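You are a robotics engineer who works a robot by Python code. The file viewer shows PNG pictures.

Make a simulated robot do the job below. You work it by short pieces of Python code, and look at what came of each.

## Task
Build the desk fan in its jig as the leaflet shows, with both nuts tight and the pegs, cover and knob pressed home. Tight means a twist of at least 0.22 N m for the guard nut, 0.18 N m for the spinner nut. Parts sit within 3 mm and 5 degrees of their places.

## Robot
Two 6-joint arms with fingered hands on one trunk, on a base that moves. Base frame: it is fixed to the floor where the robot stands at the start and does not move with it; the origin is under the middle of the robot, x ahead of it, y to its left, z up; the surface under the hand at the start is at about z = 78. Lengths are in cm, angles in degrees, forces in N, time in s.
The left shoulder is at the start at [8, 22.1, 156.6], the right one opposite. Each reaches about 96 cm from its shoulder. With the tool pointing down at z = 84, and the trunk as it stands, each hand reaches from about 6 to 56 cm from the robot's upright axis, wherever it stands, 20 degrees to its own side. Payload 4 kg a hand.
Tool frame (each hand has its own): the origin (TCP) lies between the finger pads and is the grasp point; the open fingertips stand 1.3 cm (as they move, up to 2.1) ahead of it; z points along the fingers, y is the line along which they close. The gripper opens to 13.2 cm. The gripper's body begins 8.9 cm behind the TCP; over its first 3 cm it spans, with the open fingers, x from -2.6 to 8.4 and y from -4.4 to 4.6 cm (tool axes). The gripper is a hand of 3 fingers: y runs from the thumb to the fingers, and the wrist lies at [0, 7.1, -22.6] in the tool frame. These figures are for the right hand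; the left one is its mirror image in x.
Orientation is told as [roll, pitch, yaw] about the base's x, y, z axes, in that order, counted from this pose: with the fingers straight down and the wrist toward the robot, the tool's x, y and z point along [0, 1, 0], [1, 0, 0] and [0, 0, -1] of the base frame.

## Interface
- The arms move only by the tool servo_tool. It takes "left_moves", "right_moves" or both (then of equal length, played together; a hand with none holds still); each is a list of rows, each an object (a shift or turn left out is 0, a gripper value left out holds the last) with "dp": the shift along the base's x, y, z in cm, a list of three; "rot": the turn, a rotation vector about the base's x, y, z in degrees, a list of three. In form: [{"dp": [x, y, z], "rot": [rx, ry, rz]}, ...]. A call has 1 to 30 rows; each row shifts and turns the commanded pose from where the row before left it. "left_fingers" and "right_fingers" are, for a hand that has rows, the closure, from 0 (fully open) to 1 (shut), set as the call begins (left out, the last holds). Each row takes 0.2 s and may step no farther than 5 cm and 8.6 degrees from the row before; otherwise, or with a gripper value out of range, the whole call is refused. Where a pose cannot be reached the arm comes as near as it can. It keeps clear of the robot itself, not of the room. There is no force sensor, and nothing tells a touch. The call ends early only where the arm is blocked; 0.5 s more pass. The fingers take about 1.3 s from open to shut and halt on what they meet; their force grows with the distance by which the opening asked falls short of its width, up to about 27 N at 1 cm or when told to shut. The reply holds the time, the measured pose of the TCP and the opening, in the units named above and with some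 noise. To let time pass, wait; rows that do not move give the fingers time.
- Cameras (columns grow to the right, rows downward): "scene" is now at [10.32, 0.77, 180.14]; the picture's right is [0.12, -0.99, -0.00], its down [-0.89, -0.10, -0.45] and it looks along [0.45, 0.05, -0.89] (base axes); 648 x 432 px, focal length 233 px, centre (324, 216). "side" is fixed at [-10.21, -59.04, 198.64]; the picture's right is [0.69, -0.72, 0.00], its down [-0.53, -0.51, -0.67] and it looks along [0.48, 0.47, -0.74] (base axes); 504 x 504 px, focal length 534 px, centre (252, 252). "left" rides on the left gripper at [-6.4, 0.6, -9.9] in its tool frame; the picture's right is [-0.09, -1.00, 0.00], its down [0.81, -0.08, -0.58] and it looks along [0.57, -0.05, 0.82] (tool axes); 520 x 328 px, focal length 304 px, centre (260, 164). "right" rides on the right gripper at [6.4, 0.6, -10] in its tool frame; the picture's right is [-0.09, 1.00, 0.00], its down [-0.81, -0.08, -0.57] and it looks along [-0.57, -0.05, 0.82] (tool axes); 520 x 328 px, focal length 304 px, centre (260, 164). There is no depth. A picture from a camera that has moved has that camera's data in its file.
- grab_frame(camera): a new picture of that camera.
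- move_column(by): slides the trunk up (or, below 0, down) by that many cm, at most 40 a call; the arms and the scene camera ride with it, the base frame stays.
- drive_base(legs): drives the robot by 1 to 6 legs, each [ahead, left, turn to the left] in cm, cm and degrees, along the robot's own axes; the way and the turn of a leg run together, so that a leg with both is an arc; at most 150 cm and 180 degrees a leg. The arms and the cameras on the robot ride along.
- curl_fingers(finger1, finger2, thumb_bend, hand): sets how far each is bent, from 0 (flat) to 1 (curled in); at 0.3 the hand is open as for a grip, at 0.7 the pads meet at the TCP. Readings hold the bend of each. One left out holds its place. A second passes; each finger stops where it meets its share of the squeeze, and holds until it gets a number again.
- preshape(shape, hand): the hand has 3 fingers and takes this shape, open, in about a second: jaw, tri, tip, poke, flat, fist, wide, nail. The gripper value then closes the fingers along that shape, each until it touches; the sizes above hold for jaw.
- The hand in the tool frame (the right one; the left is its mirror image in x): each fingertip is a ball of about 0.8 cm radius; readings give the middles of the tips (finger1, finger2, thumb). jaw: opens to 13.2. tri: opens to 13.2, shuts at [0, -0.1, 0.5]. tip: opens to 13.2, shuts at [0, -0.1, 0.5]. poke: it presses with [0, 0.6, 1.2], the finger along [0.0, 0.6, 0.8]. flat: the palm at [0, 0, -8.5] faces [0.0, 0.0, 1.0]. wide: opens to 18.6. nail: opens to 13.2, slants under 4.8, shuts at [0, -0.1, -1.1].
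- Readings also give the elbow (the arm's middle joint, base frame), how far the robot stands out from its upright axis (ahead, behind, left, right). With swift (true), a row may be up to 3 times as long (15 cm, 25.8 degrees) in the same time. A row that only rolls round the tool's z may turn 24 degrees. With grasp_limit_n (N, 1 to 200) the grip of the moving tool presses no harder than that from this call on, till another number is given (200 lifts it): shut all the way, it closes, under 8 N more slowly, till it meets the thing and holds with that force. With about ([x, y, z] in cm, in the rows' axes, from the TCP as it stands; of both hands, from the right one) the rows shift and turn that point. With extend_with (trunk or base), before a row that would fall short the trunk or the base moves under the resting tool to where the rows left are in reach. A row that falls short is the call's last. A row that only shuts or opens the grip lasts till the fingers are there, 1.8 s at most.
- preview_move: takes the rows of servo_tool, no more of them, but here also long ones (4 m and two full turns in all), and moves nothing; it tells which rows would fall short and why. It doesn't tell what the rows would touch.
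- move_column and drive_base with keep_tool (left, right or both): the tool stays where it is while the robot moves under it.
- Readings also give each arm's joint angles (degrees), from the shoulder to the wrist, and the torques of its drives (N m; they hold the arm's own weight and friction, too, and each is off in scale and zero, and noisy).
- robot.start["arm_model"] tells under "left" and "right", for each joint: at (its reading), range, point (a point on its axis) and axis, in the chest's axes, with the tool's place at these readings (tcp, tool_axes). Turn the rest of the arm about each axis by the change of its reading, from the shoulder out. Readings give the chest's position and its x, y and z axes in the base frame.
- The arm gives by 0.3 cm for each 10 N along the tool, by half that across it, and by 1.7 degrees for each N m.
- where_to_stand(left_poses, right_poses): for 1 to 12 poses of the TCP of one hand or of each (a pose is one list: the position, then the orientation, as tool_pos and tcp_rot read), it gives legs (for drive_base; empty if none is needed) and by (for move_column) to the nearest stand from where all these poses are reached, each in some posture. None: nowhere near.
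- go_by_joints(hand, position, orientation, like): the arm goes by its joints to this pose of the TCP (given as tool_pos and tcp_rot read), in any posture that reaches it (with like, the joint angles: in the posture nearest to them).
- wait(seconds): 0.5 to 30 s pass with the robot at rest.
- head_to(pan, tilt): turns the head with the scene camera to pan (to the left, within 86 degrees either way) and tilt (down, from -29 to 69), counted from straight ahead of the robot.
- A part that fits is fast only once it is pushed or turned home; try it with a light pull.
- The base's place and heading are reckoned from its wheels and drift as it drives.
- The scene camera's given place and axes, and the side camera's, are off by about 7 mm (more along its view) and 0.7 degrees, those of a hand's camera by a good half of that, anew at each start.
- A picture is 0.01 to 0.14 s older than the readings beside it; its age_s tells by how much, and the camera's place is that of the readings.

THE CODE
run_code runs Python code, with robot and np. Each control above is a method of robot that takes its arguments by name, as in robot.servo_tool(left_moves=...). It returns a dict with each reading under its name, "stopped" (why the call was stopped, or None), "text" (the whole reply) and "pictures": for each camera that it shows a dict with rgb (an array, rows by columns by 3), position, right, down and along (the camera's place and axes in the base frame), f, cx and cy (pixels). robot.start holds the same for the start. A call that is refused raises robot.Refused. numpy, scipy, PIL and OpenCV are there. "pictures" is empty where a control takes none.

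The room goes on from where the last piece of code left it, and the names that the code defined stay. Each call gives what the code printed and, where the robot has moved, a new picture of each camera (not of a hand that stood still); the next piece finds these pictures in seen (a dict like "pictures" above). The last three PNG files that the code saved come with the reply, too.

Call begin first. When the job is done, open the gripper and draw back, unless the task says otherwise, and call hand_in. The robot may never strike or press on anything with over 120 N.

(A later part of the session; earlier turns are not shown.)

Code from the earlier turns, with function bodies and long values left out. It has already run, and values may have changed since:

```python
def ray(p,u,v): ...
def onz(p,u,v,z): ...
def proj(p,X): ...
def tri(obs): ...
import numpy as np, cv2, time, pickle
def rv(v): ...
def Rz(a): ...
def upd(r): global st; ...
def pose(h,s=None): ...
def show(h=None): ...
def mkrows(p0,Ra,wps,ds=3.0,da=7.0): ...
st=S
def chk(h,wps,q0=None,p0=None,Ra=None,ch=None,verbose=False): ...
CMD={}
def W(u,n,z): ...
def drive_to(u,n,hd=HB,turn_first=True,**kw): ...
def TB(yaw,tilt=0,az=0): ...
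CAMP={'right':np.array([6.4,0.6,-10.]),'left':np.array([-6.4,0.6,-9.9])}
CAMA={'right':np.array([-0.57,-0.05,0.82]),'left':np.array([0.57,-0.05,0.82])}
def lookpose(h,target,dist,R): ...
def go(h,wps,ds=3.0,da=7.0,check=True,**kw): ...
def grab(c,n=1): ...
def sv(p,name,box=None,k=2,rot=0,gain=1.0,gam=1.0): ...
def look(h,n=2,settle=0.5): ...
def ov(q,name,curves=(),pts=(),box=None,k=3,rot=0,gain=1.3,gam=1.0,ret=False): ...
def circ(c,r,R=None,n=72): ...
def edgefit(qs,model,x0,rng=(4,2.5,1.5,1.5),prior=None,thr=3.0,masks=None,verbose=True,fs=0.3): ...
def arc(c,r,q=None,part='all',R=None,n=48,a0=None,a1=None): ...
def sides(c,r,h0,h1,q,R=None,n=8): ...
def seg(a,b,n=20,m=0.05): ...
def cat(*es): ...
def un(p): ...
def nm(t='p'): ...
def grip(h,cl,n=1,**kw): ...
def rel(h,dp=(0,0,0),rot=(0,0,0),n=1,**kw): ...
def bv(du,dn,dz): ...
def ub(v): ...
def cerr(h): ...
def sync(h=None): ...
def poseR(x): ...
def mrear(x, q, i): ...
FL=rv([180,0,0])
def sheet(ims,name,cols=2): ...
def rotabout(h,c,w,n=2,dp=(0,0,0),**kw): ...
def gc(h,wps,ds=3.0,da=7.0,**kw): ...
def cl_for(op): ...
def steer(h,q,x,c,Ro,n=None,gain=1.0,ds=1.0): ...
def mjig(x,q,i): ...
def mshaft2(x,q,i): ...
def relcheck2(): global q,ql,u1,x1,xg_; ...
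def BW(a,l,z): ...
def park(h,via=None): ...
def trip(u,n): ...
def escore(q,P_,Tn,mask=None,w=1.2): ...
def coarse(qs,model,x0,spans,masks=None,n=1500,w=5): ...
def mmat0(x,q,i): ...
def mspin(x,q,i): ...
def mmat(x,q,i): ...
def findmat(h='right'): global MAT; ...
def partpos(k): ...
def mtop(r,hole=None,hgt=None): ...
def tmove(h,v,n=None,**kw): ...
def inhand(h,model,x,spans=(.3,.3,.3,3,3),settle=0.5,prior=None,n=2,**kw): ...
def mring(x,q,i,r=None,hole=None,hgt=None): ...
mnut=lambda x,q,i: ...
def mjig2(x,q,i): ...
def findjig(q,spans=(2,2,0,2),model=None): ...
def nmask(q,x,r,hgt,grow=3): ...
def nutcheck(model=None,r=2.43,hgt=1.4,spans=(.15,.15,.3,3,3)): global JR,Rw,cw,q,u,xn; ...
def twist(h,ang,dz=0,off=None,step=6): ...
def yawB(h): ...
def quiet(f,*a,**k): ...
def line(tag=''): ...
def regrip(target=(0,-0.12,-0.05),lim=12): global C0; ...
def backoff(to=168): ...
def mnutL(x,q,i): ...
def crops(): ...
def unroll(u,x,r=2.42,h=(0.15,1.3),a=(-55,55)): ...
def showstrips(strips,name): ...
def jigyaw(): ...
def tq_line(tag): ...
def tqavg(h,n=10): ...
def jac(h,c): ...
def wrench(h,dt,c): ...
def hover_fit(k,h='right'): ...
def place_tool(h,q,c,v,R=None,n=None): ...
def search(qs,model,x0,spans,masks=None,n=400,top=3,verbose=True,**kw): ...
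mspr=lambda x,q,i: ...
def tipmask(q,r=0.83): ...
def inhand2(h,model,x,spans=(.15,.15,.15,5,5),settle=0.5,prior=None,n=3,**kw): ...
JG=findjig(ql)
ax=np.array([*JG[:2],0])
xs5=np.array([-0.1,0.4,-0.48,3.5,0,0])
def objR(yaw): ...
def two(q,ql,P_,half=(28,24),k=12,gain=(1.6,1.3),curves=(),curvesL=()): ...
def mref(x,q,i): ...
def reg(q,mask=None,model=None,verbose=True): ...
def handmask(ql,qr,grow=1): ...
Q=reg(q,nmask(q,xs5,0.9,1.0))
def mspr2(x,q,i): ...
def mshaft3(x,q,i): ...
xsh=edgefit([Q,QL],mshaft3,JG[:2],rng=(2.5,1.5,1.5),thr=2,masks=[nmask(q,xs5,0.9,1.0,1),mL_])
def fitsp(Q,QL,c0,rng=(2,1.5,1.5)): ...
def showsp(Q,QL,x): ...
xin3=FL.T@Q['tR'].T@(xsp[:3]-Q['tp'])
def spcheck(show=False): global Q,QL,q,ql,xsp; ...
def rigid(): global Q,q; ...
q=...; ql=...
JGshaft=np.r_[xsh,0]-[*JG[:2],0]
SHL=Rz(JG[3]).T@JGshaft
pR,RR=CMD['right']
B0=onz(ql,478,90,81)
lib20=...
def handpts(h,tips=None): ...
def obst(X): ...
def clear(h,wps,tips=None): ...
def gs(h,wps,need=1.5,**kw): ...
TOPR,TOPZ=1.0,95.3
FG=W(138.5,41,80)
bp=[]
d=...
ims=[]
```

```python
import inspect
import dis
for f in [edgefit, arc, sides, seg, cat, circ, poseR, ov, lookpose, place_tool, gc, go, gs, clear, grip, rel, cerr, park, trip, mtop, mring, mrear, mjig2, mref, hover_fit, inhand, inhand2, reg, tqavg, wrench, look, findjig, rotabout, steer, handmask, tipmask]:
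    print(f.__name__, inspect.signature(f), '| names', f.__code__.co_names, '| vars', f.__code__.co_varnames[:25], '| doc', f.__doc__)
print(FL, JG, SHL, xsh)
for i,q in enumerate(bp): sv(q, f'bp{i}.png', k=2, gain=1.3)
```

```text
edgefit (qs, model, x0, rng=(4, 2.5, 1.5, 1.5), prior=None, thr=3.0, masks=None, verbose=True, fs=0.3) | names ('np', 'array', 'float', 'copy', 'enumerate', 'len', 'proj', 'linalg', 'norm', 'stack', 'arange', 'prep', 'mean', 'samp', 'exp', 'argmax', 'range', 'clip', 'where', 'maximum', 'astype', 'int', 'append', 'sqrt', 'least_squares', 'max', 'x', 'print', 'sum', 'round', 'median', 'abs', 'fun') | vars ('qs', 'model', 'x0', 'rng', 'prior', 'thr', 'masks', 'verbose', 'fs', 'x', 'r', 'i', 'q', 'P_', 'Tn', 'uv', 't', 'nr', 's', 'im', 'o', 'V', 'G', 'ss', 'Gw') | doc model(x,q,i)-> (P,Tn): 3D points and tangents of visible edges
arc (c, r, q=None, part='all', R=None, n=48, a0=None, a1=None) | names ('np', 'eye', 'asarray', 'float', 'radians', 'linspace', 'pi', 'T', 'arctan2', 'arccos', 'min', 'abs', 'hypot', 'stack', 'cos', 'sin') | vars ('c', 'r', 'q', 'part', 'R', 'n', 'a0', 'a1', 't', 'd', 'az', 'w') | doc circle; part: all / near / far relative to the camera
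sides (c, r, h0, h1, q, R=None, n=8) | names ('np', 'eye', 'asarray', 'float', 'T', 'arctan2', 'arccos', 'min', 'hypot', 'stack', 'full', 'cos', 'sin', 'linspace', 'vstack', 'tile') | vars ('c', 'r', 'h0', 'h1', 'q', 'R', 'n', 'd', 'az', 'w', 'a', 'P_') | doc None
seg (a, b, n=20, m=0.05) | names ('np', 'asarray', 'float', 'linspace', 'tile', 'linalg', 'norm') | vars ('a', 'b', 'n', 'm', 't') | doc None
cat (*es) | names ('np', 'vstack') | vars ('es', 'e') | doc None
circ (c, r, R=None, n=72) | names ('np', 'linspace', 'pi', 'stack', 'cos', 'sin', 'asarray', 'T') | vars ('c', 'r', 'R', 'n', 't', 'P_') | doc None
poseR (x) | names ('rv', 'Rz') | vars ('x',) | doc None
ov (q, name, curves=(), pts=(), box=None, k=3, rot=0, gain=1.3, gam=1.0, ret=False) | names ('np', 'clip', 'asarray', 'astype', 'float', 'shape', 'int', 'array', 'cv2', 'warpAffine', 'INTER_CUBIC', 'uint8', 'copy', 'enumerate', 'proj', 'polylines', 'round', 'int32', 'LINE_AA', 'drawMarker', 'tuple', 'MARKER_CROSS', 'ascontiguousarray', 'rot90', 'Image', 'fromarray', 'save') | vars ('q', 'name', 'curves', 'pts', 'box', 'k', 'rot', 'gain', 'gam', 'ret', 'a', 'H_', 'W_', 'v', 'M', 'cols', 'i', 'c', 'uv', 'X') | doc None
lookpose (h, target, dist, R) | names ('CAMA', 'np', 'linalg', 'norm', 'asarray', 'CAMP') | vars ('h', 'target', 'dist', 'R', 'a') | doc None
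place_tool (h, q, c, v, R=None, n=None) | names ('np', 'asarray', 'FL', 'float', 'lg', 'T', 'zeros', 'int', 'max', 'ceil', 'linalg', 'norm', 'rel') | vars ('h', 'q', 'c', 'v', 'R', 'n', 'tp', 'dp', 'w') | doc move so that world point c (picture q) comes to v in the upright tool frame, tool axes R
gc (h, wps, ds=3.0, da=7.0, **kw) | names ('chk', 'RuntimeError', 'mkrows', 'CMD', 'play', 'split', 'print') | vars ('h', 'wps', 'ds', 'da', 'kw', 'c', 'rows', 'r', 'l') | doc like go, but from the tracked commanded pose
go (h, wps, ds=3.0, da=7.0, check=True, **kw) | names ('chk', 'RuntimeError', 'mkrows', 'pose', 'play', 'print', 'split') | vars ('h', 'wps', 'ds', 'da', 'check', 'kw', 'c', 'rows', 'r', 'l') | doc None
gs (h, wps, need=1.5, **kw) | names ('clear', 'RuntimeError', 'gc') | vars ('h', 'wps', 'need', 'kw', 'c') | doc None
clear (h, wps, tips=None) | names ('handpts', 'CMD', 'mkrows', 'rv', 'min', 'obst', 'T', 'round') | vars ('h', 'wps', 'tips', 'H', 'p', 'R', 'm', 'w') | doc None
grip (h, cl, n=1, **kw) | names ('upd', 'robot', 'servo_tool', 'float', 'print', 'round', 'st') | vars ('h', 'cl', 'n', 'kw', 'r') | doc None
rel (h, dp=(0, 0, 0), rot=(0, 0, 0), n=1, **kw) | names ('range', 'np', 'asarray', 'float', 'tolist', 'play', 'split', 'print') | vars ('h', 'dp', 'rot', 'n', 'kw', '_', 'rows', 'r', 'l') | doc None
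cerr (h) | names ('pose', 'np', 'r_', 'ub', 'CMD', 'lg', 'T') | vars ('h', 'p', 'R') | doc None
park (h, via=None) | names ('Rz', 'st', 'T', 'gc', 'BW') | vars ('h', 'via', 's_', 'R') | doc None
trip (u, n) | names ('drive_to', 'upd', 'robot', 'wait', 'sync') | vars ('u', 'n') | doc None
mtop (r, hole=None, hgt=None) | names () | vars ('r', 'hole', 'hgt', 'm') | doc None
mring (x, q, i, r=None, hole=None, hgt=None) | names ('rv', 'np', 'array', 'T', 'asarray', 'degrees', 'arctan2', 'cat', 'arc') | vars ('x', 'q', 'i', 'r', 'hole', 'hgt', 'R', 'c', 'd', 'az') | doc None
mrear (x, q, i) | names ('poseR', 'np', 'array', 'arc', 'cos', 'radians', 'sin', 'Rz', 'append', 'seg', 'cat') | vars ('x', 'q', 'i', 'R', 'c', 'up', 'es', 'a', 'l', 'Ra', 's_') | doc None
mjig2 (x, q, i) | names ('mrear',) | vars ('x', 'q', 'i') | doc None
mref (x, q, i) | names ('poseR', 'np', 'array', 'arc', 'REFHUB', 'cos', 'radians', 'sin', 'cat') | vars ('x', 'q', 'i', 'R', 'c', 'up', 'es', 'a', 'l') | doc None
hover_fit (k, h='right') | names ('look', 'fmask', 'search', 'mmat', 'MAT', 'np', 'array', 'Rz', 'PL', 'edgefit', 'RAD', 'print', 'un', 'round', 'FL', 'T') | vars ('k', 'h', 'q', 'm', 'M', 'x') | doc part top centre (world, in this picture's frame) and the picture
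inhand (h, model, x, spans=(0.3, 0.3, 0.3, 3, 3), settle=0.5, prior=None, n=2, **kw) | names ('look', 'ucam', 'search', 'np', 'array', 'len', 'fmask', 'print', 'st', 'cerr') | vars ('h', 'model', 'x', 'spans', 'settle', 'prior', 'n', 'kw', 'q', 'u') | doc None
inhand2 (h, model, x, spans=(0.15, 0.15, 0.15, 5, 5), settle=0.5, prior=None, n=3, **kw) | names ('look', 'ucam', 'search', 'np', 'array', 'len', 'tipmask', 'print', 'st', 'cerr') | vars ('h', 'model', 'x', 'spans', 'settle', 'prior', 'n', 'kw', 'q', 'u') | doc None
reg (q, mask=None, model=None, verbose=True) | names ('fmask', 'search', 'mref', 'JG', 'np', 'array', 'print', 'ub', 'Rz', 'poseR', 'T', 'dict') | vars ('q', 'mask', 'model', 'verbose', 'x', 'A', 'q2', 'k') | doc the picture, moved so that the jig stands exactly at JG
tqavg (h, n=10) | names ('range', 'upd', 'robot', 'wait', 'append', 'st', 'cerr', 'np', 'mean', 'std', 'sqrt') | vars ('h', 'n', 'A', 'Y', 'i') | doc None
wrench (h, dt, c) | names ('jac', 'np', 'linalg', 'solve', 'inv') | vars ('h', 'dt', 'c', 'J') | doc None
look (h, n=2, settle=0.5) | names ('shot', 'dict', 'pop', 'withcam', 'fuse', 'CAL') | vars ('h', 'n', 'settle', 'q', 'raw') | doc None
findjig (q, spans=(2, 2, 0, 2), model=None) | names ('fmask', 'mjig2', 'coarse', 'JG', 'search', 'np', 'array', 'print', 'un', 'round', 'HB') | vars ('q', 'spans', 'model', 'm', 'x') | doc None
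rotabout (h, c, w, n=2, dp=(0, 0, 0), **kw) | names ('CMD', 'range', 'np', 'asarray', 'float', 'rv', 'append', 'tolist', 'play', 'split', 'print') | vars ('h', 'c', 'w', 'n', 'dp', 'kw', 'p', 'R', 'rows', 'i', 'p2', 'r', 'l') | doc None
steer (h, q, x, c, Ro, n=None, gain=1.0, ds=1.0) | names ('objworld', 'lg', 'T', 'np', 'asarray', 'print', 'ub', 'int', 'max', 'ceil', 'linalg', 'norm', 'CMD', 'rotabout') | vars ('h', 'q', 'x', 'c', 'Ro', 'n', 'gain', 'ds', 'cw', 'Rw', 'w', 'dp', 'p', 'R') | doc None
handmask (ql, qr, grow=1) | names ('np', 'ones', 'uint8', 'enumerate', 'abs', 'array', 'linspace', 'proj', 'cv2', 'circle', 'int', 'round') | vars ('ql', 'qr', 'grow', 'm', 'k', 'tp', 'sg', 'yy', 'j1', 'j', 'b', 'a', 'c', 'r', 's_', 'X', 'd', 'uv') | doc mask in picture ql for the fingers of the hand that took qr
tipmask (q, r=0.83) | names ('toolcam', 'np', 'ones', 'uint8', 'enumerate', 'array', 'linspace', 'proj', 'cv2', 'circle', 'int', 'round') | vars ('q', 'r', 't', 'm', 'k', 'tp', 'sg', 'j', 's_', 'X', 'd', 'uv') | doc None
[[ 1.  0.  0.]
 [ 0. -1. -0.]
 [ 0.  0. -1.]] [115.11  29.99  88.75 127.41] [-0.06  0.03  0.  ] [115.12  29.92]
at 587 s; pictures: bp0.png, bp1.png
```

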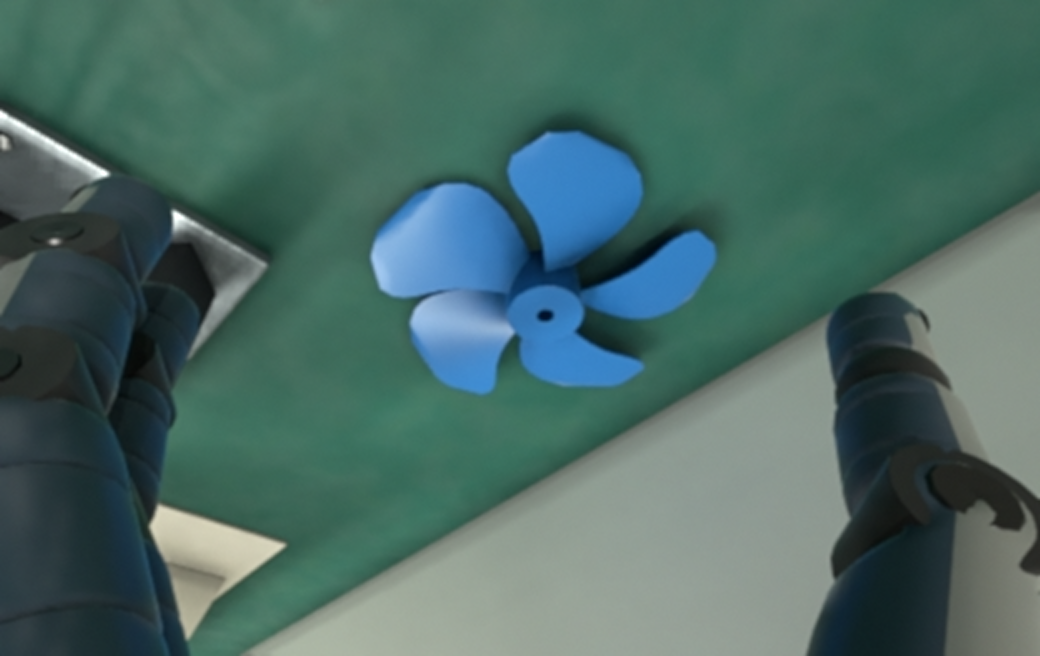

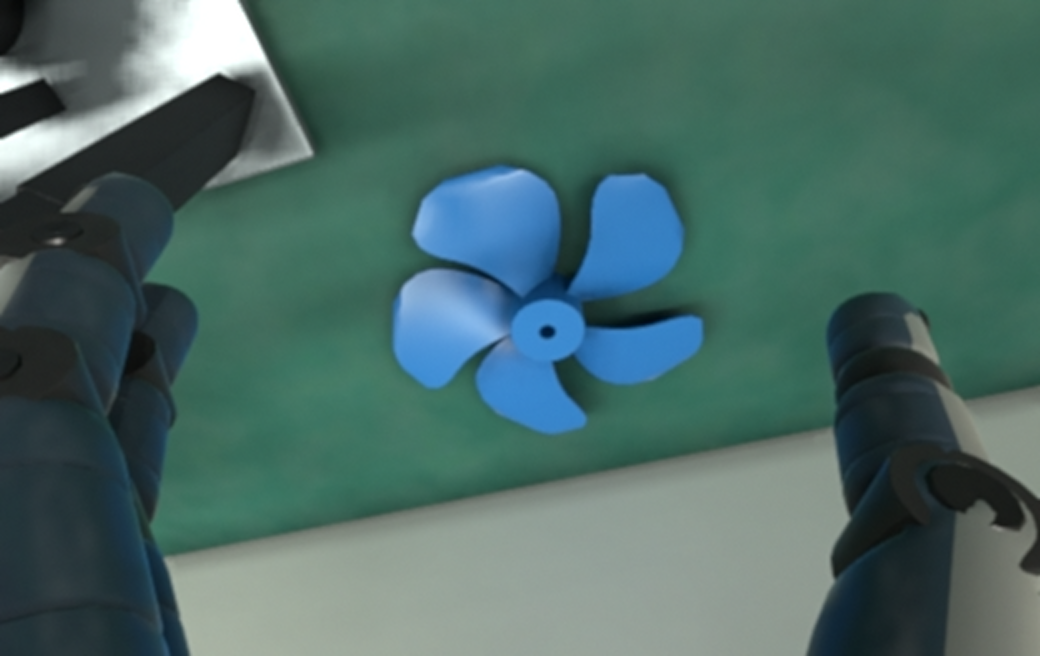

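```python
X,res=tri([(bp[0],272.5,157.5),(bp[1],273.5,165.5)]); print(X,un(X),res)
def mhub(x,q,i):
    return cat(arc(x[:3],x[3]),arc(x[:3],x[4],n=16))
xb=edgefit(bp,mhub,np.r_[X,1.6,0.35]); print(xb,un(xb[:3]))
ims=[]
for q in bp:
    c=proj(q,xb[:3]); ims.append(ov(q,'',[circ(xb[:3],xb[3]),circ(xb[:3],xb[4]),circ(np.r_[xb[:2],78.1],xb[3])],box=(c[0]-50,c[1]-50,c[0]+50,c[1]+40),k=8,ret=True))
sheet(ims,nm(),2)
show()
```

```text
[142.17  24.39  80.57] [129.02  64.51  80.57] [[-0.2, -0.2], [0.1, 0.3]]
n [56, 64] mad 0.25 [142.2   24.42  80.62   1.79   0.35] [129.06  64.5   80.62]
left pos [136.92, 33.5, 94.86] rot [-0.3, 0.3, -163.8] open 13.2 q [-7.6, 26.3, 0.0, 56.2, -40.4, -76.0, -95.2] tq [0.88, 16.63, 1.08, 8.11, -0.76, 0.04, -0.02]
right pos [87.84, 21.33, 110.11] rot [-16.9, 6.7, 58.1] open 12.98 q [-7.9, -15.5, 0.0, 129.2, -41.0, -84.8, -105.2] tq [-0.09, 4.25, 0.09, 8.39, -0.41, 0.32, 0.15]
t 587.0 base [81.47, 71.37, -53.1] chest [81.51, 71.21, 157.56]
at 587 s; pictures: p065.png
```

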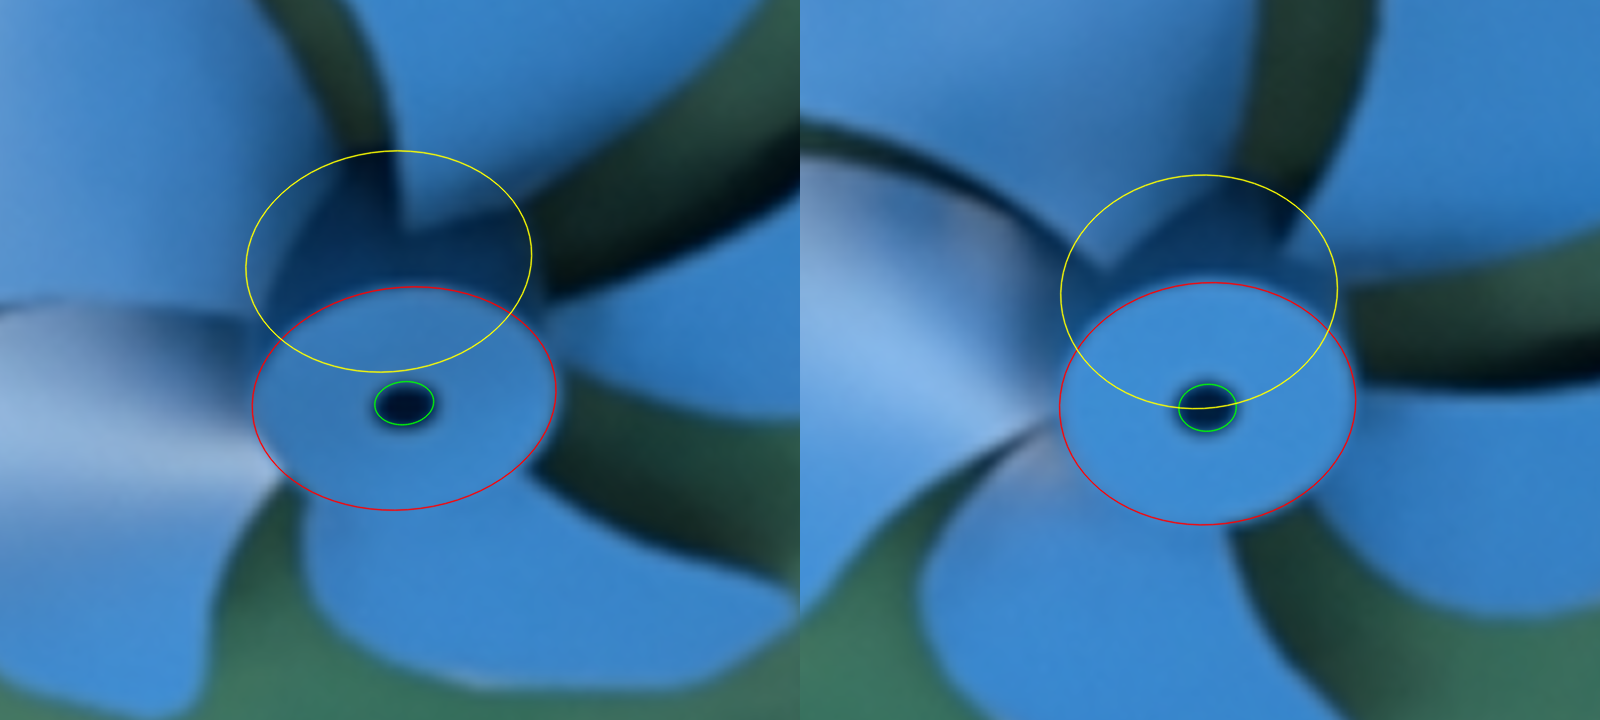

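```python
s=grab('scene'); sv(s,nm(),k=2)
print(type(s), s.keys())
import dis
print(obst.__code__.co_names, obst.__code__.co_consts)
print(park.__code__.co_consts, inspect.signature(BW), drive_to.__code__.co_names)
```

```text
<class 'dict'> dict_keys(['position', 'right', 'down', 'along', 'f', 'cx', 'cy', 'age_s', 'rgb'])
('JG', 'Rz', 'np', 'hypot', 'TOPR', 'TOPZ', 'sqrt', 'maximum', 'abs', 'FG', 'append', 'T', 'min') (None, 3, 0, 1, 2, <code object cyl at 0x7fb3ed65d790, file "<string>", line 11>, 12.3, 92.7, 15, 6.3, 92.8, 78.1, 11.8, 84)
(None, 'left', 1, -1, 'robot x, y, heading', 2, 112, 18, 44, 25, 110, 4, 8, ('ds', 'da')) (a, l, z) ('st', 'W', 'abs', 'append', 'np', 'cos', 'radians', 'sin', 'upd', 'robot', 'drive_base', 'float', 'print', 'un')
at 587 s; pictures: p066.png
```

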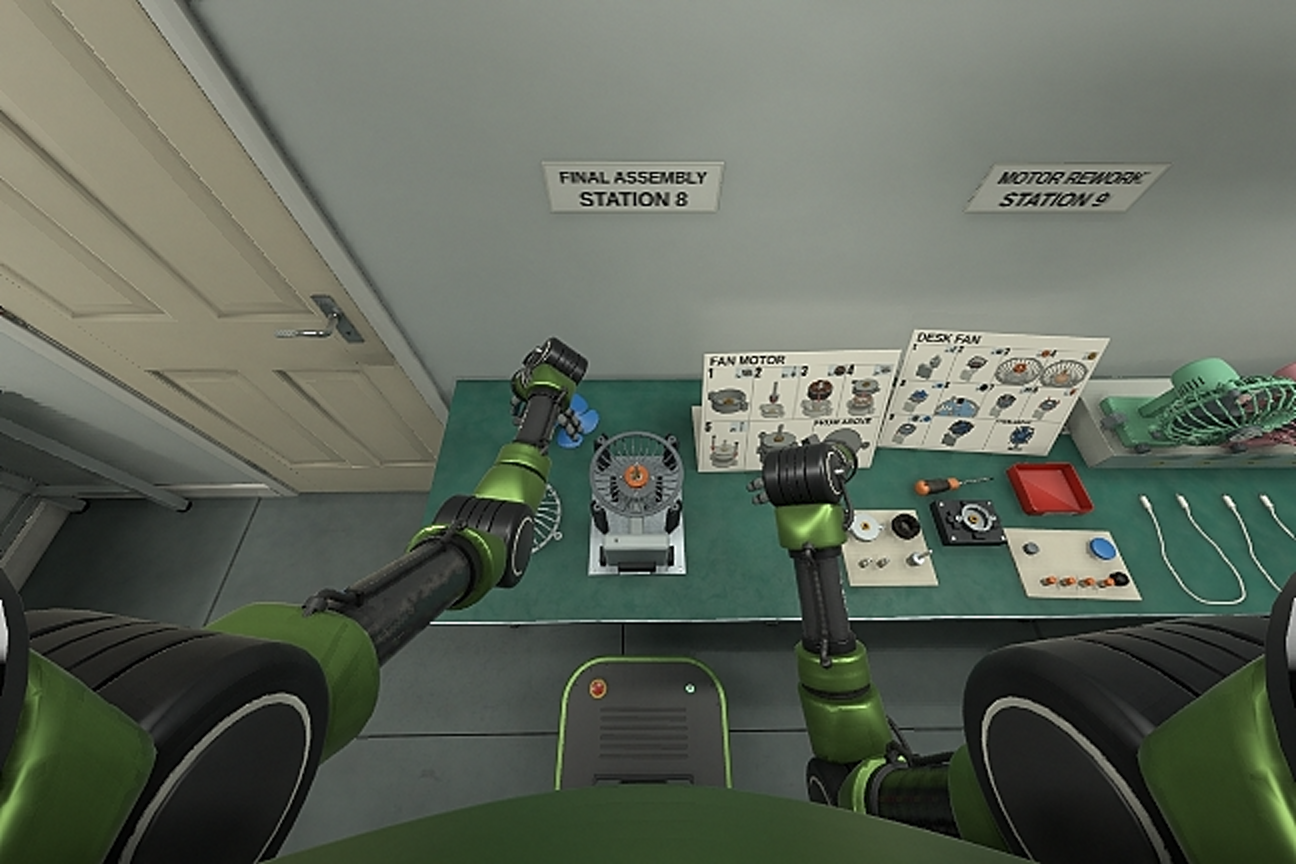

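```python
sync()
p,R=CMD['right']; gc('right',[(p+bv(0,-4,8),R)])
p,R=CMD['left']; gc('left',[(p+bv(0,-6,14),R)])
drive_to(108,-2.5)
upd(robot.move_column(by=-12)); upd(robot.wait(seconds=0.5)); sync(); show()
print(un(pose('left')[0]),un(pose('right')[0]))
for y in [-150,-130,-110,-90,-70,-50,-30,0]:
    print(y, chk('left',[(W(129,64.5,90),TB(y)),(W(129,64.5,80.5),TB(y))]))
```

```text
base u,n [108.06  -2.31] -53.1
left pos [137.29, 32.85, 96.87] rot [-0.2, 0.2, -163.9] open 13.2 q [-8.9, 16.5, 0.0, 94.5, -39.8, -98.8, -112.4] tq [0.27, 13.63, 0.98, 9.55, -0.75, 0.29, 0.13]
right pos [89.35, 19.42, 106.09] rot [-16.8, 6.6, 58.3] open 12.98 q [-9.5, -16.6, 0.0, 144.3, -41.9, -96.2, -113.4] tq [-0.33, 2.63, -0.04, 8.08, -0.35, 0.42, 0.16]
t 594.2 base [85.7, 65.86, -53.1] chest [85.7, 65.88, 145.64]
[130.09  54.8   96.87] [ 83.51  37.25 106.09]
-150 (np.float64(0.0), np.float64(22.6), array([  -6.,   29.,    0.,   48.,  -31.,  -47., -130.]))
-130 (np.float64(0.0), np.float64(22.8), array([  -7.,   33.,    0.,   40.,  -40.,  -56., -105.]))
-110 (np.float64(0.0), np.float64(20.1), array([ -8.,  43.,   0.,  23., -44., -64., -82.]))
-90 (np.float64(1.1), np.float64(10.1), array([ -8.,  48.,   0.,  12., -42., -70., -64.]))
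-70 (np.float64(2.3), np.float64(10.1), array([ -7.,  49.,   0.,  12., -35., -78., -50.]))
-50 (np.float64(3.29), np.float64(6.3), array([ -6.,  50.,   0.,  12., -27., -84., -36.]))
-30 (np.float64(3.98), np.float64(1.1), array([ -5.,  50.,   0.,  12., -16., -89., -22.]))
0 (np.float64(4.36), np.float64(0.0), array([ -2.,  50.,   0.,  12.,   1., -91.,   1.]))
at 594 s; pictures: scene, right, left, side
```

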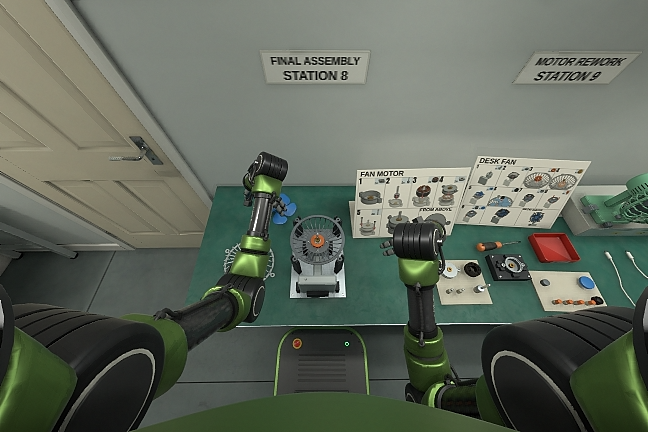

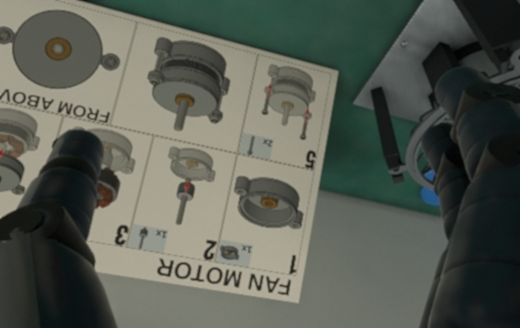

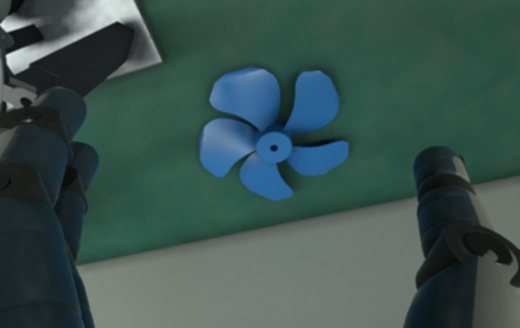

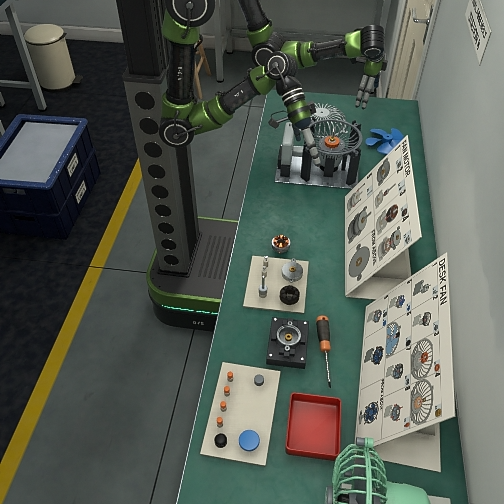

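```python
def aim(h,yaw,d):
    R0=TB(yaw); a=R0@CAMA[h] if isinstance(CAMA,dict) else None
    d=np.asarray(d,float); d/=np.linalg.norm(d); a/=np.linalg.norm(a)
    w=np.cross(a,d); s=np.linalg.norm(w)
    return rv(w/s*np.degrees(np.arctan2(s,a@d)))@R0 if s>1e-6 else R0
print(CAMA,CAMP)
q=look('left'); xb=edgefit([q],mhub,np.r_[onz(q,273.5,148,80.6),1.79,0.35],prior=None); 
B=onz(q,*proj(q,xb[:3]),80.6); print(un(B))
for yaw,d,dist in [(-110,[0,0,-1],24),(-110,bv(0,0.3,-1),22),(-150,bv(-0.7,0.4,-1),21),(-70,bv(0.35,1,-0.7),20),(-110,bv(0,1,-0.6),22)]:
    R=aim('left',yaw,d); p=lookpose('left',B,dist,R)
    p=p[0] if isinstance(p,tuple) else p
    print(yaw,un(p),chk('left',[(p,R)]),clear('left',[(p,R)]))
```

```text
{'right': array([-0.57, -0.05,  0.82]), 'left': array([ 0.57, -0.05,  0.82])} {'right': array([  6.4,   0.6, -10. ]), 'left': array([-6.4,  0.6, -9.9])}
n [64] mad 0.17 [129.16  64.49  80.6 ]
-110 [129.29  64.12  92.8 ] (np.float64(3.53), np.float64(10.1), array([ -10.,   58.,    0.,   12.,  -42.,  -86., -104.])) 3.5
-110 [129.29  61.2   90.27] (np.float64(0.0), np.float64(16.6), array([ -11.,   44.,    0.,   34.,  -44.,  -91., -100.])) 2.8
-150 [134.44  61.48  87.52] (np.float64(0.0), np.float64(22.0), array([   3.,   19.,    0.,   75.,  -14.,  -59., -150.])) 3.3
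-70 [126.83  57.82  84.79] (np.float64(0.0), np.float64(17.5), array([-15.,  16.,   0.,  72., -43., -93., -51.])) -0.8
-110 [129.26  55.55  85.52] (np.float64(0.0), np.float64(22.7), array([-15.,   5.,   0.,  84., -54., -76., -72.])) 1.4
at 595 s; pictures: scene, side
```

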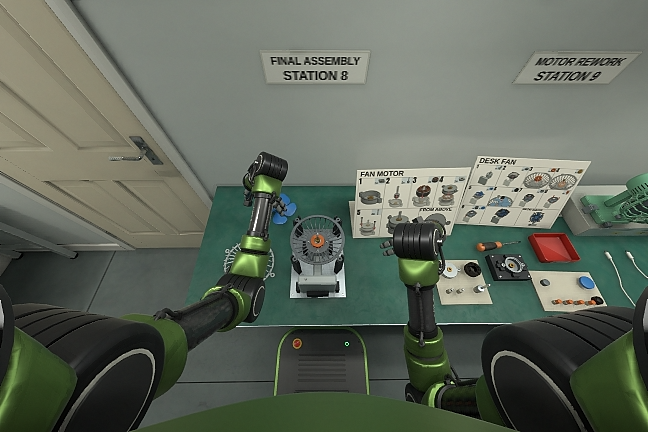

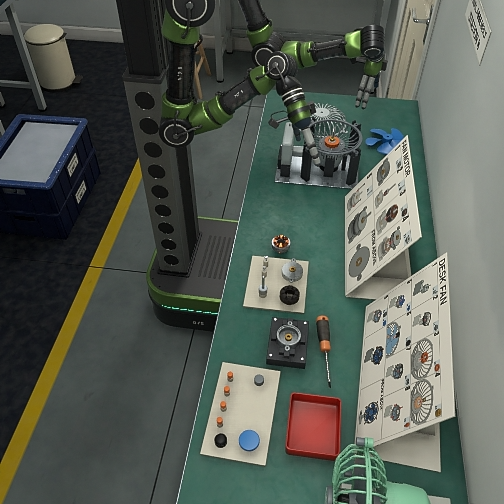

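```python
bq=[]
for yaw,d,dist in [(-110,bv(0,0.32,-1),22),(-150,bv(-0.7,0.4,-1),21),(-125,bv(-0.35,1,-0.65),22)]:
    R=aim('left',yaw,d); p=lookpose('left',B,dist,R)
    p=p[0] if isinstance(p,tuple) else p
    print(un(p),clear('left',[(p,R)]))
    gs('left',[(p,R)],need=1.5); bq.append(look('left',n=3))
ims=[]
for q in bq:
    c=proj(q,B); ims.append(ov(q,'',[circ(B,1.8)],box=(c[0]-125,c[1]-115,c[0]+125,c[1]+105),k=3.2,ret=True))
sheet(ims,nm(),2)
```

```text
[129.29  61.03  90.2 ] 2.8
[134.44  61.48  87.52] 3.5
[132.18  56.12  85.61] 2.7
at 602 s; pictures: scene, left, side, p067.png
```

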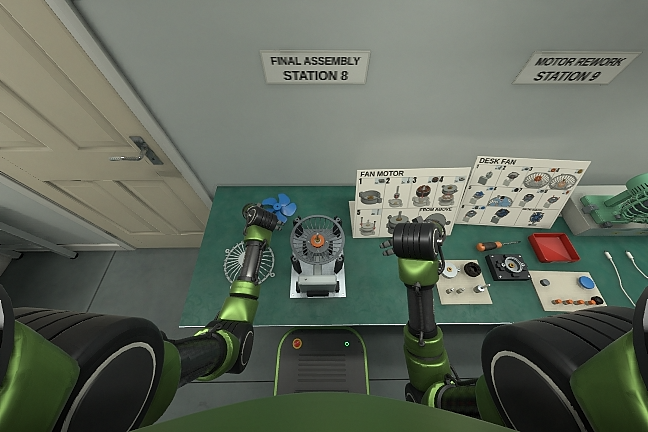

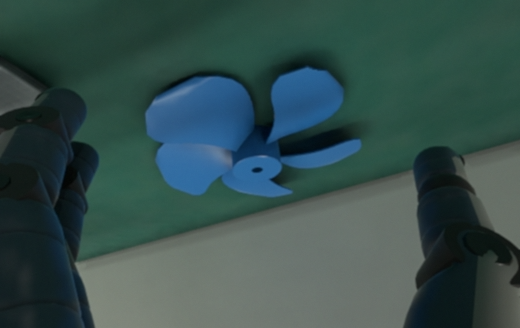

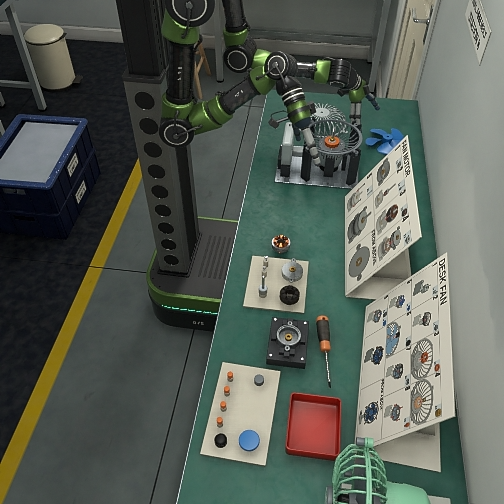

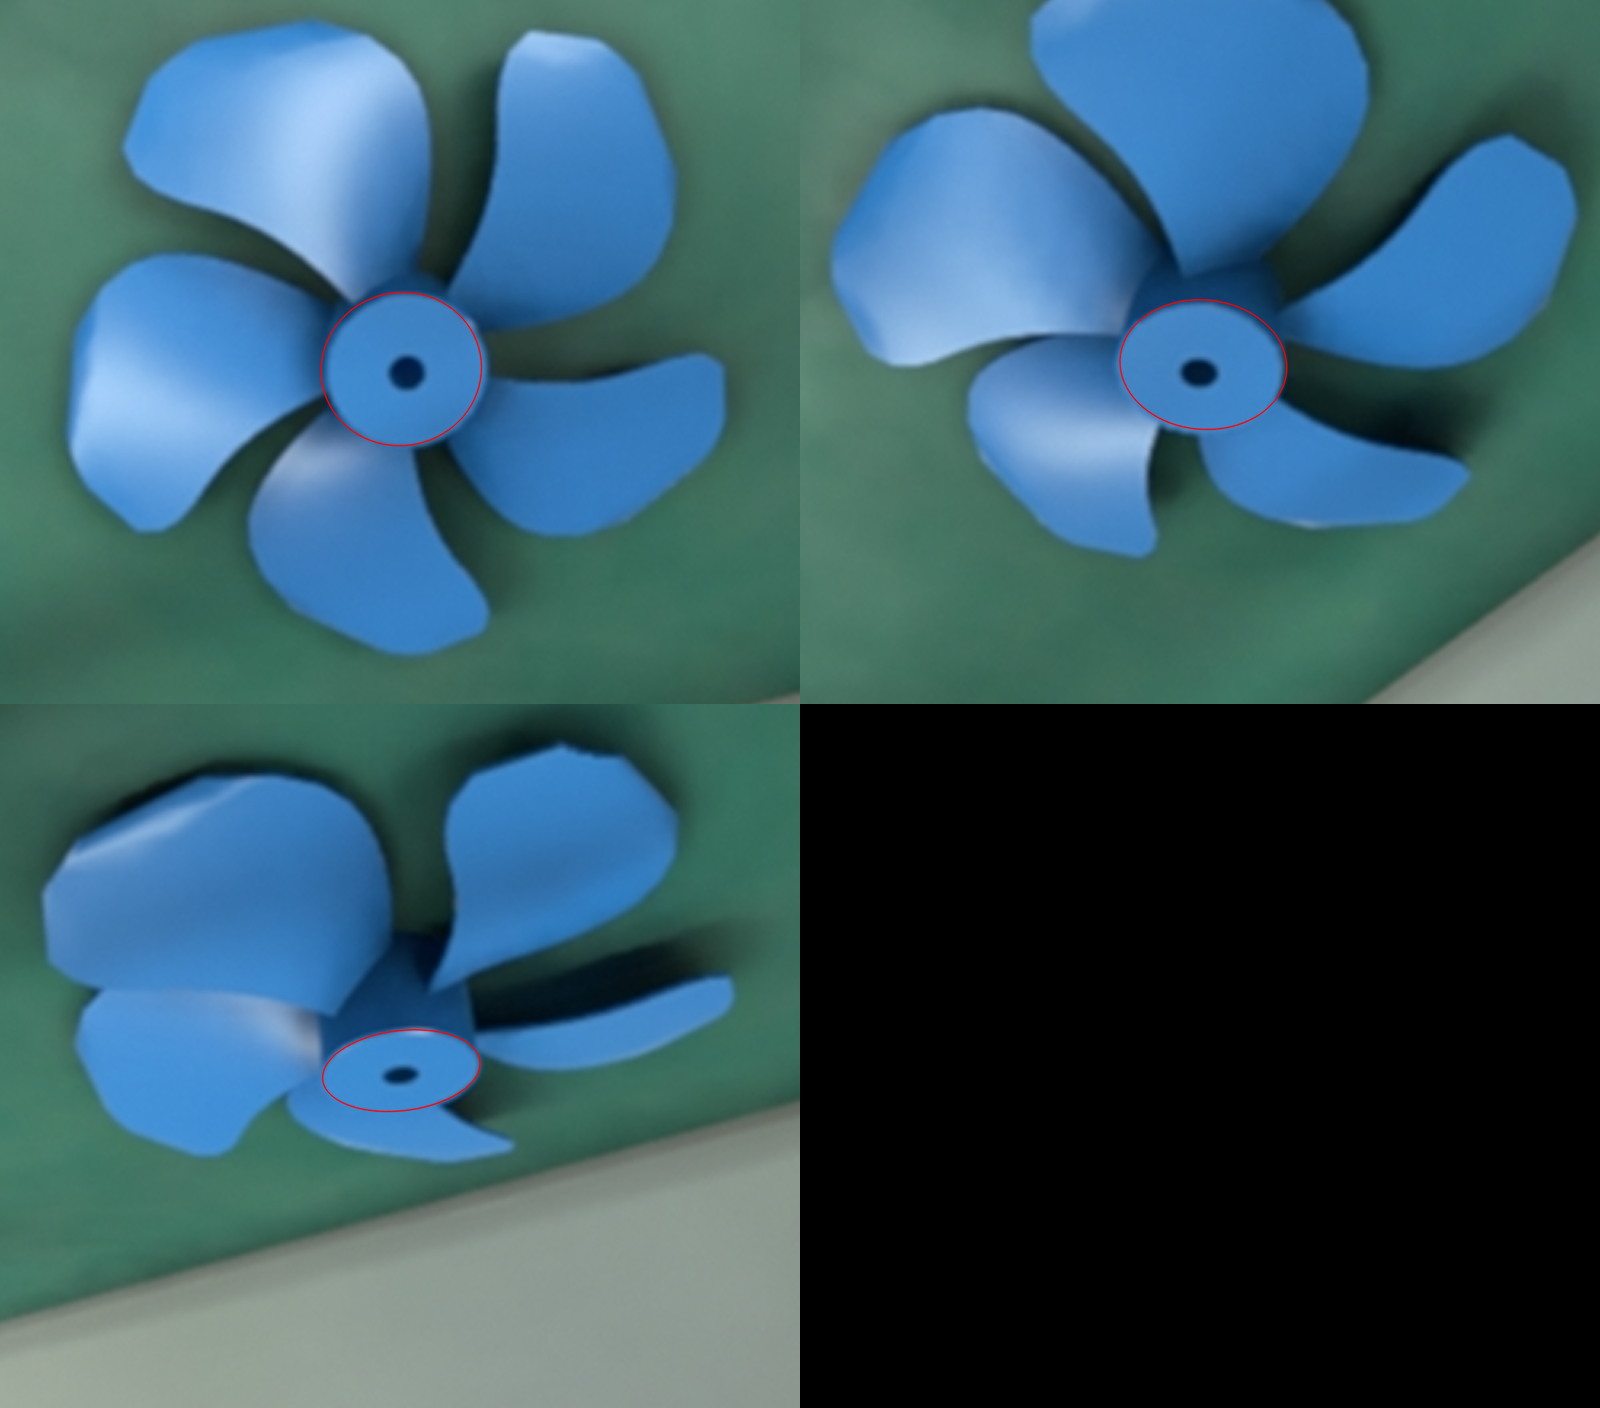

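```python
xb=edgefit(bq,mhub,np.r_[B,1.79,0.35]); B=xb[:3].copy(); print(un(B))
# per-picture shift so the hub is exactly at B
bq2=[]
for q in bq:
    xi=edgefit([q],lambda x,q,i:mhub(np.r_[x[0],x[1],B[2],xb[3],xb[4]],q,i),B[:2],verbose=False)
    q2=dict(q); q2['position']=np.array(q['position'])+np.r_[B[:2]-xi,0]; bq2.append(q2); print(B[:2]-xi)
def oncyl(q,u,v,c,r):
    o,d=ray(q,u,v); o2=o[:2]-c[:2]; a=d[:2]@d[:2]; b=2*o2@d[:2]; cc=o2@o2-r*r
    t=(-b-np.sqrt(b*b-4*a*cc))/(2*a); X=o+t*d
    return np.degrees(np.arctan2(*(X[:2]-c[:2])[::-1])),X[2]-c[2]
B0_=W(129.16,64.49,80.6)
for i,pts,off in [(2,[(334,1015),(431,992),(392,935),(365,965)],(0,704)),(1,[(1185,275),(1265,257),(1160,258)],(800,0))]:
    c=proj(bq[i],B0_)
    for x,y in pts:
        u=int(c[0]-125)+(x-off[0]+.5)/3.2-.5; v=int(c[1]-115)+(y-off[1]+.5)/3.2-.5
        print(i,np.round(oncyl(bq2[i],u,v,B,1.8),2))
```

```text
n [25, 64, 48] mad 0.31 [129.11  64.44  80.7 ]
[-0.17 -0.03]
[0.02 0.02]
[-0.01 -0.09]
2 [153.99  -1.05]
2 [78.21 -1.09]
2 [101.34  -2.62]
2 [123.06  -1.93]
1 [82.65 -1.27]
1 [22.59 -2.92]
1 [105.3   -2.37]
at 602 s; pictures: none, as the robot has not moved
```

```python
def bedge(c,e,ph=0,R=None,r0=2.0,r1=5.6,n=14):
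    r=np.linspace(r0,r1,n); s=(r-1.8)/5
    out=[]
    for k in range(5):
        th=np.radians(e[0]+ph+72*k+e[1]*s+e[2]*s*s); z=e[3]+e[4]*s+e[5]*s*s
        P_=np.stack([r*np.cos(th),r*np.sin(th),z],1)
        if R is not None: P_=P_@R.T
        P_=P_+c; T_=np.gradient(P_,axis=0); T_/=np.linalg.norm(T_,axis=1)[:,None]
        out.append((P_,T_))
    return out
def mbe(x,q,i): return cat(*bedge(B,x*[10,10,10,1,1,1]))
hi=search(bq2,mbe,[8.0,0,0,-1.1,0.5,0],[.4,1.5,1.5,.15,1.0,.8],n=1500)*[10,10,10,1,1,1]
lo=search(bq2,mbe,[10.0,0,0,-2.6,0,0],[.6,2,2,.2,.6,.6],n=1500)*[10,10,10,1,1,1]
print(hi,lo)
ims=[]
for q in bq2:
    c=proj(q,B); ims.append(ov(q,'',[np.vstack([e[0] for e in bedge(B,hi)][k:k+1]) for k in range(5)]+[e[0] for e in bedge(B,lo)],box=(c[0]-125,c[1]-115,c[0]+125,c[1]+105),k=3.2,ret=True))
sheet(ims,nm(),2)
```

```text
n [69, 67, 65] mad 0.12 n [65, 58, 45] mad 0.13 [82.43  3.37 12.49 -0.99  0.05  0.05] [102.25  -4.3   14.38  -2.28  -0.28   0.19]
at 602 s; pictures: p068.png
```

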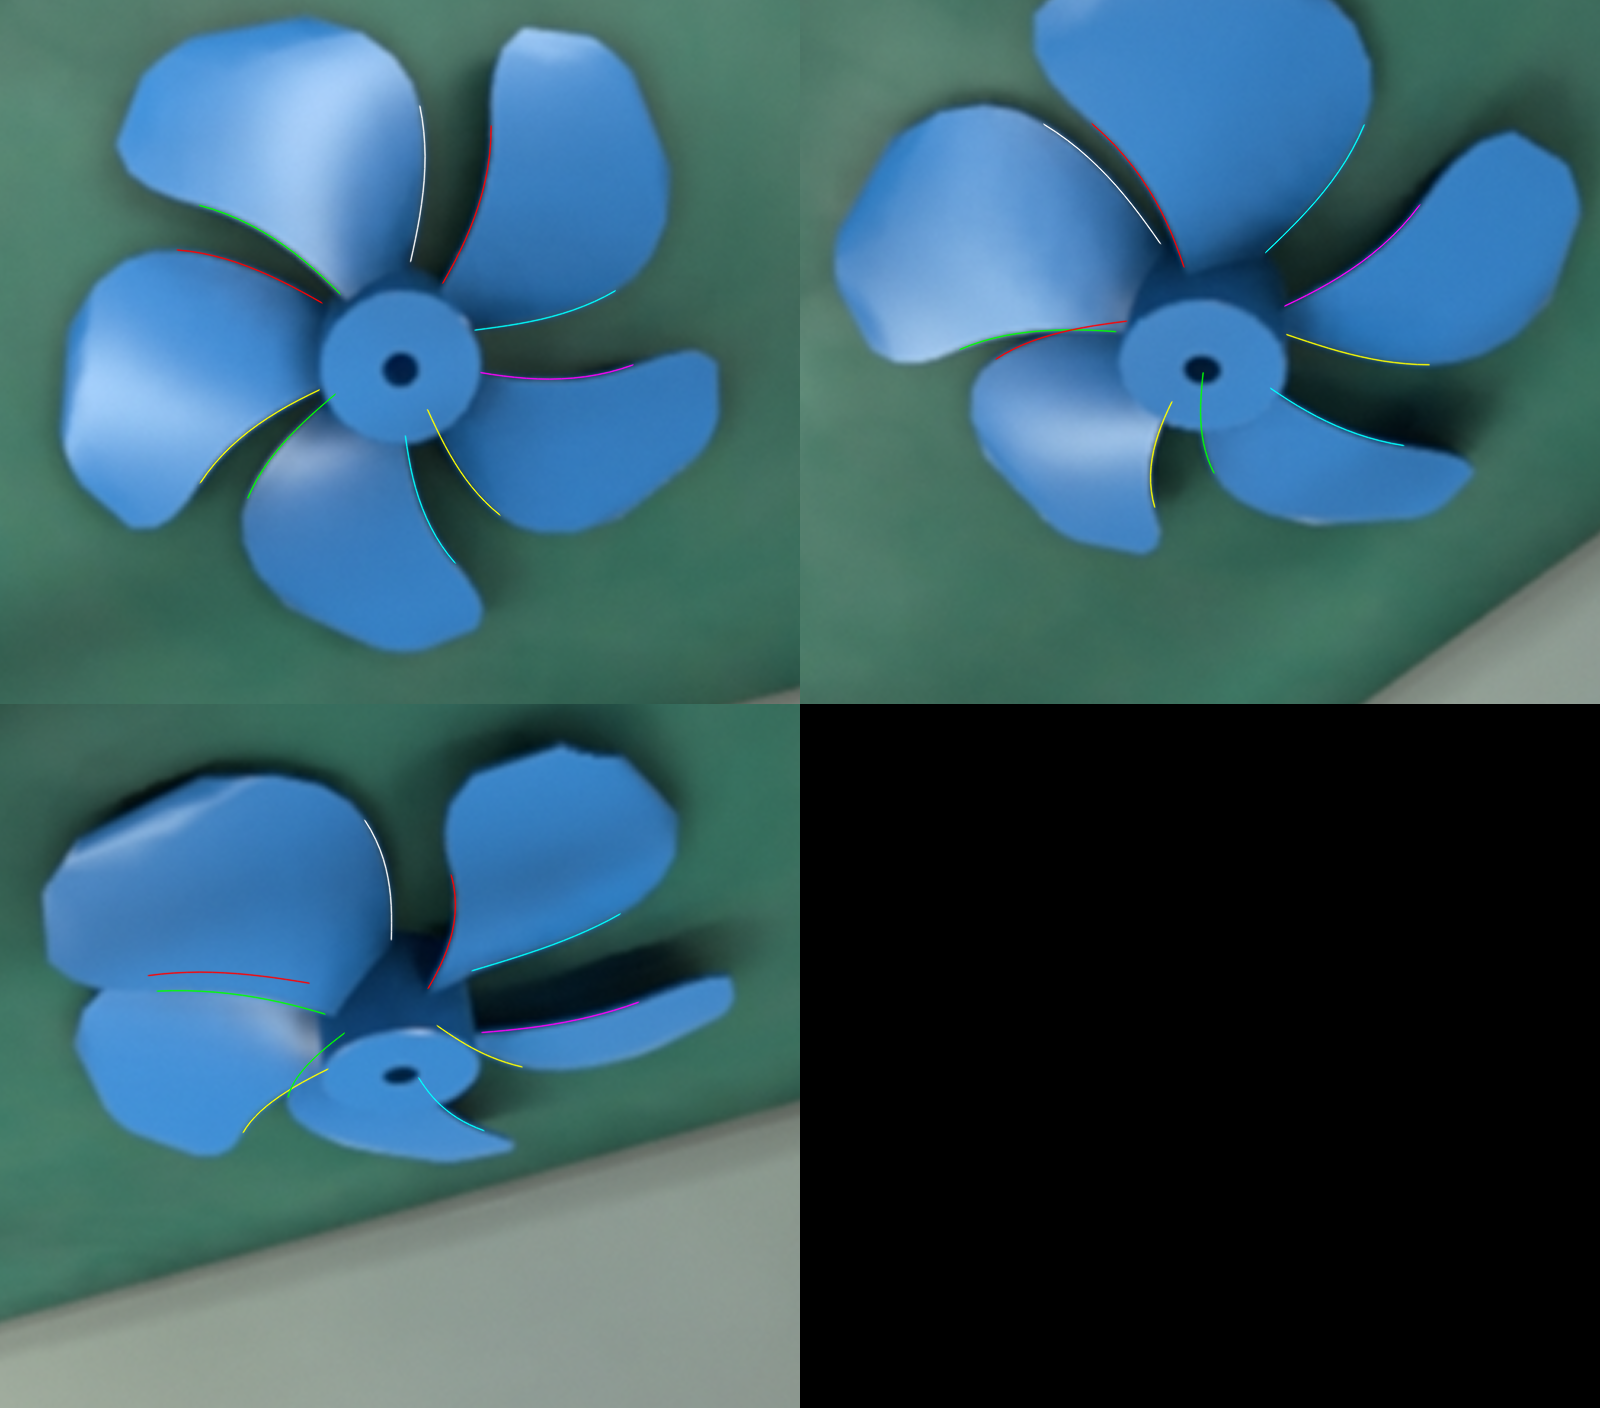

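```python
RB=TB(-160)
gs('left',[(CMD['left'][0]+[0,0,4],CMD['left'][1]),(B+[0,0,7],RB)],need=1.5)
grip('left',cl_for(4.6),n=4)
gs('left',[(B+[0,0,2.6],RB)],need=1.0)
q=look('left',n=3); print(q['tips'])
def mblade(x,q,i):
    # x: hub top centre, tilt (2), phase/10
    R=rv([x[3],x[4],0])@Rz(x[5]); c=np.array(x[:3])
    return cat(arc(c,1.8,R=R),arc(c,0.39,R=R,n=20),*bedge(c,hi,0,R,r0=2.6),*bedge(c,lo,0,R,r0=3.4,n=8))
def bcurves(x):
    R=rv([x[3],x[4],0])@Rz(x[5]); c=np.array(x[:3])
    return [circ(c,1.8,R),circ(c,0.39,R)]+[e[0] for e in bedge(c,hi,0,R)]+[e[0] for e in bedge(c,lo,0,R)]
xb=search([q],lambda x,q,i:mblade([x[0],x[1],x[2],0,0,x[3]],q,i),np.r_[B,0],[.3,.3,.2,2],masks=[tipmask(q)])
xb=np.r_[xb[:3],0,0,xb[3]]; print(un(xb[:3]),xb, FL@q['tR'].T@(xb[:3]-q['tp']))
ov(q,nm(),bcurves(xb),k=2.5)
```

```text
grip 0.652 open 4.61 [[-1.22, 2.9, 0.47], [1.16, 2.97, 0.46], [0.05, -3.09, 0.39]] [0.56, 0.56, 0.56]
[[-1.22  2.9   0.47]
 [ 1.16  2.97  0.46]
 [ 0.05 -3.09  0.39]]
n [149] mad 0.24 [129.09  64.56  80.6 ] [142.26  24.39  80.6    0.     0.    -0.28] [ 0.11  0.22 -2.55]
at 608 s; pictures: scene, left, side, p069.png
```

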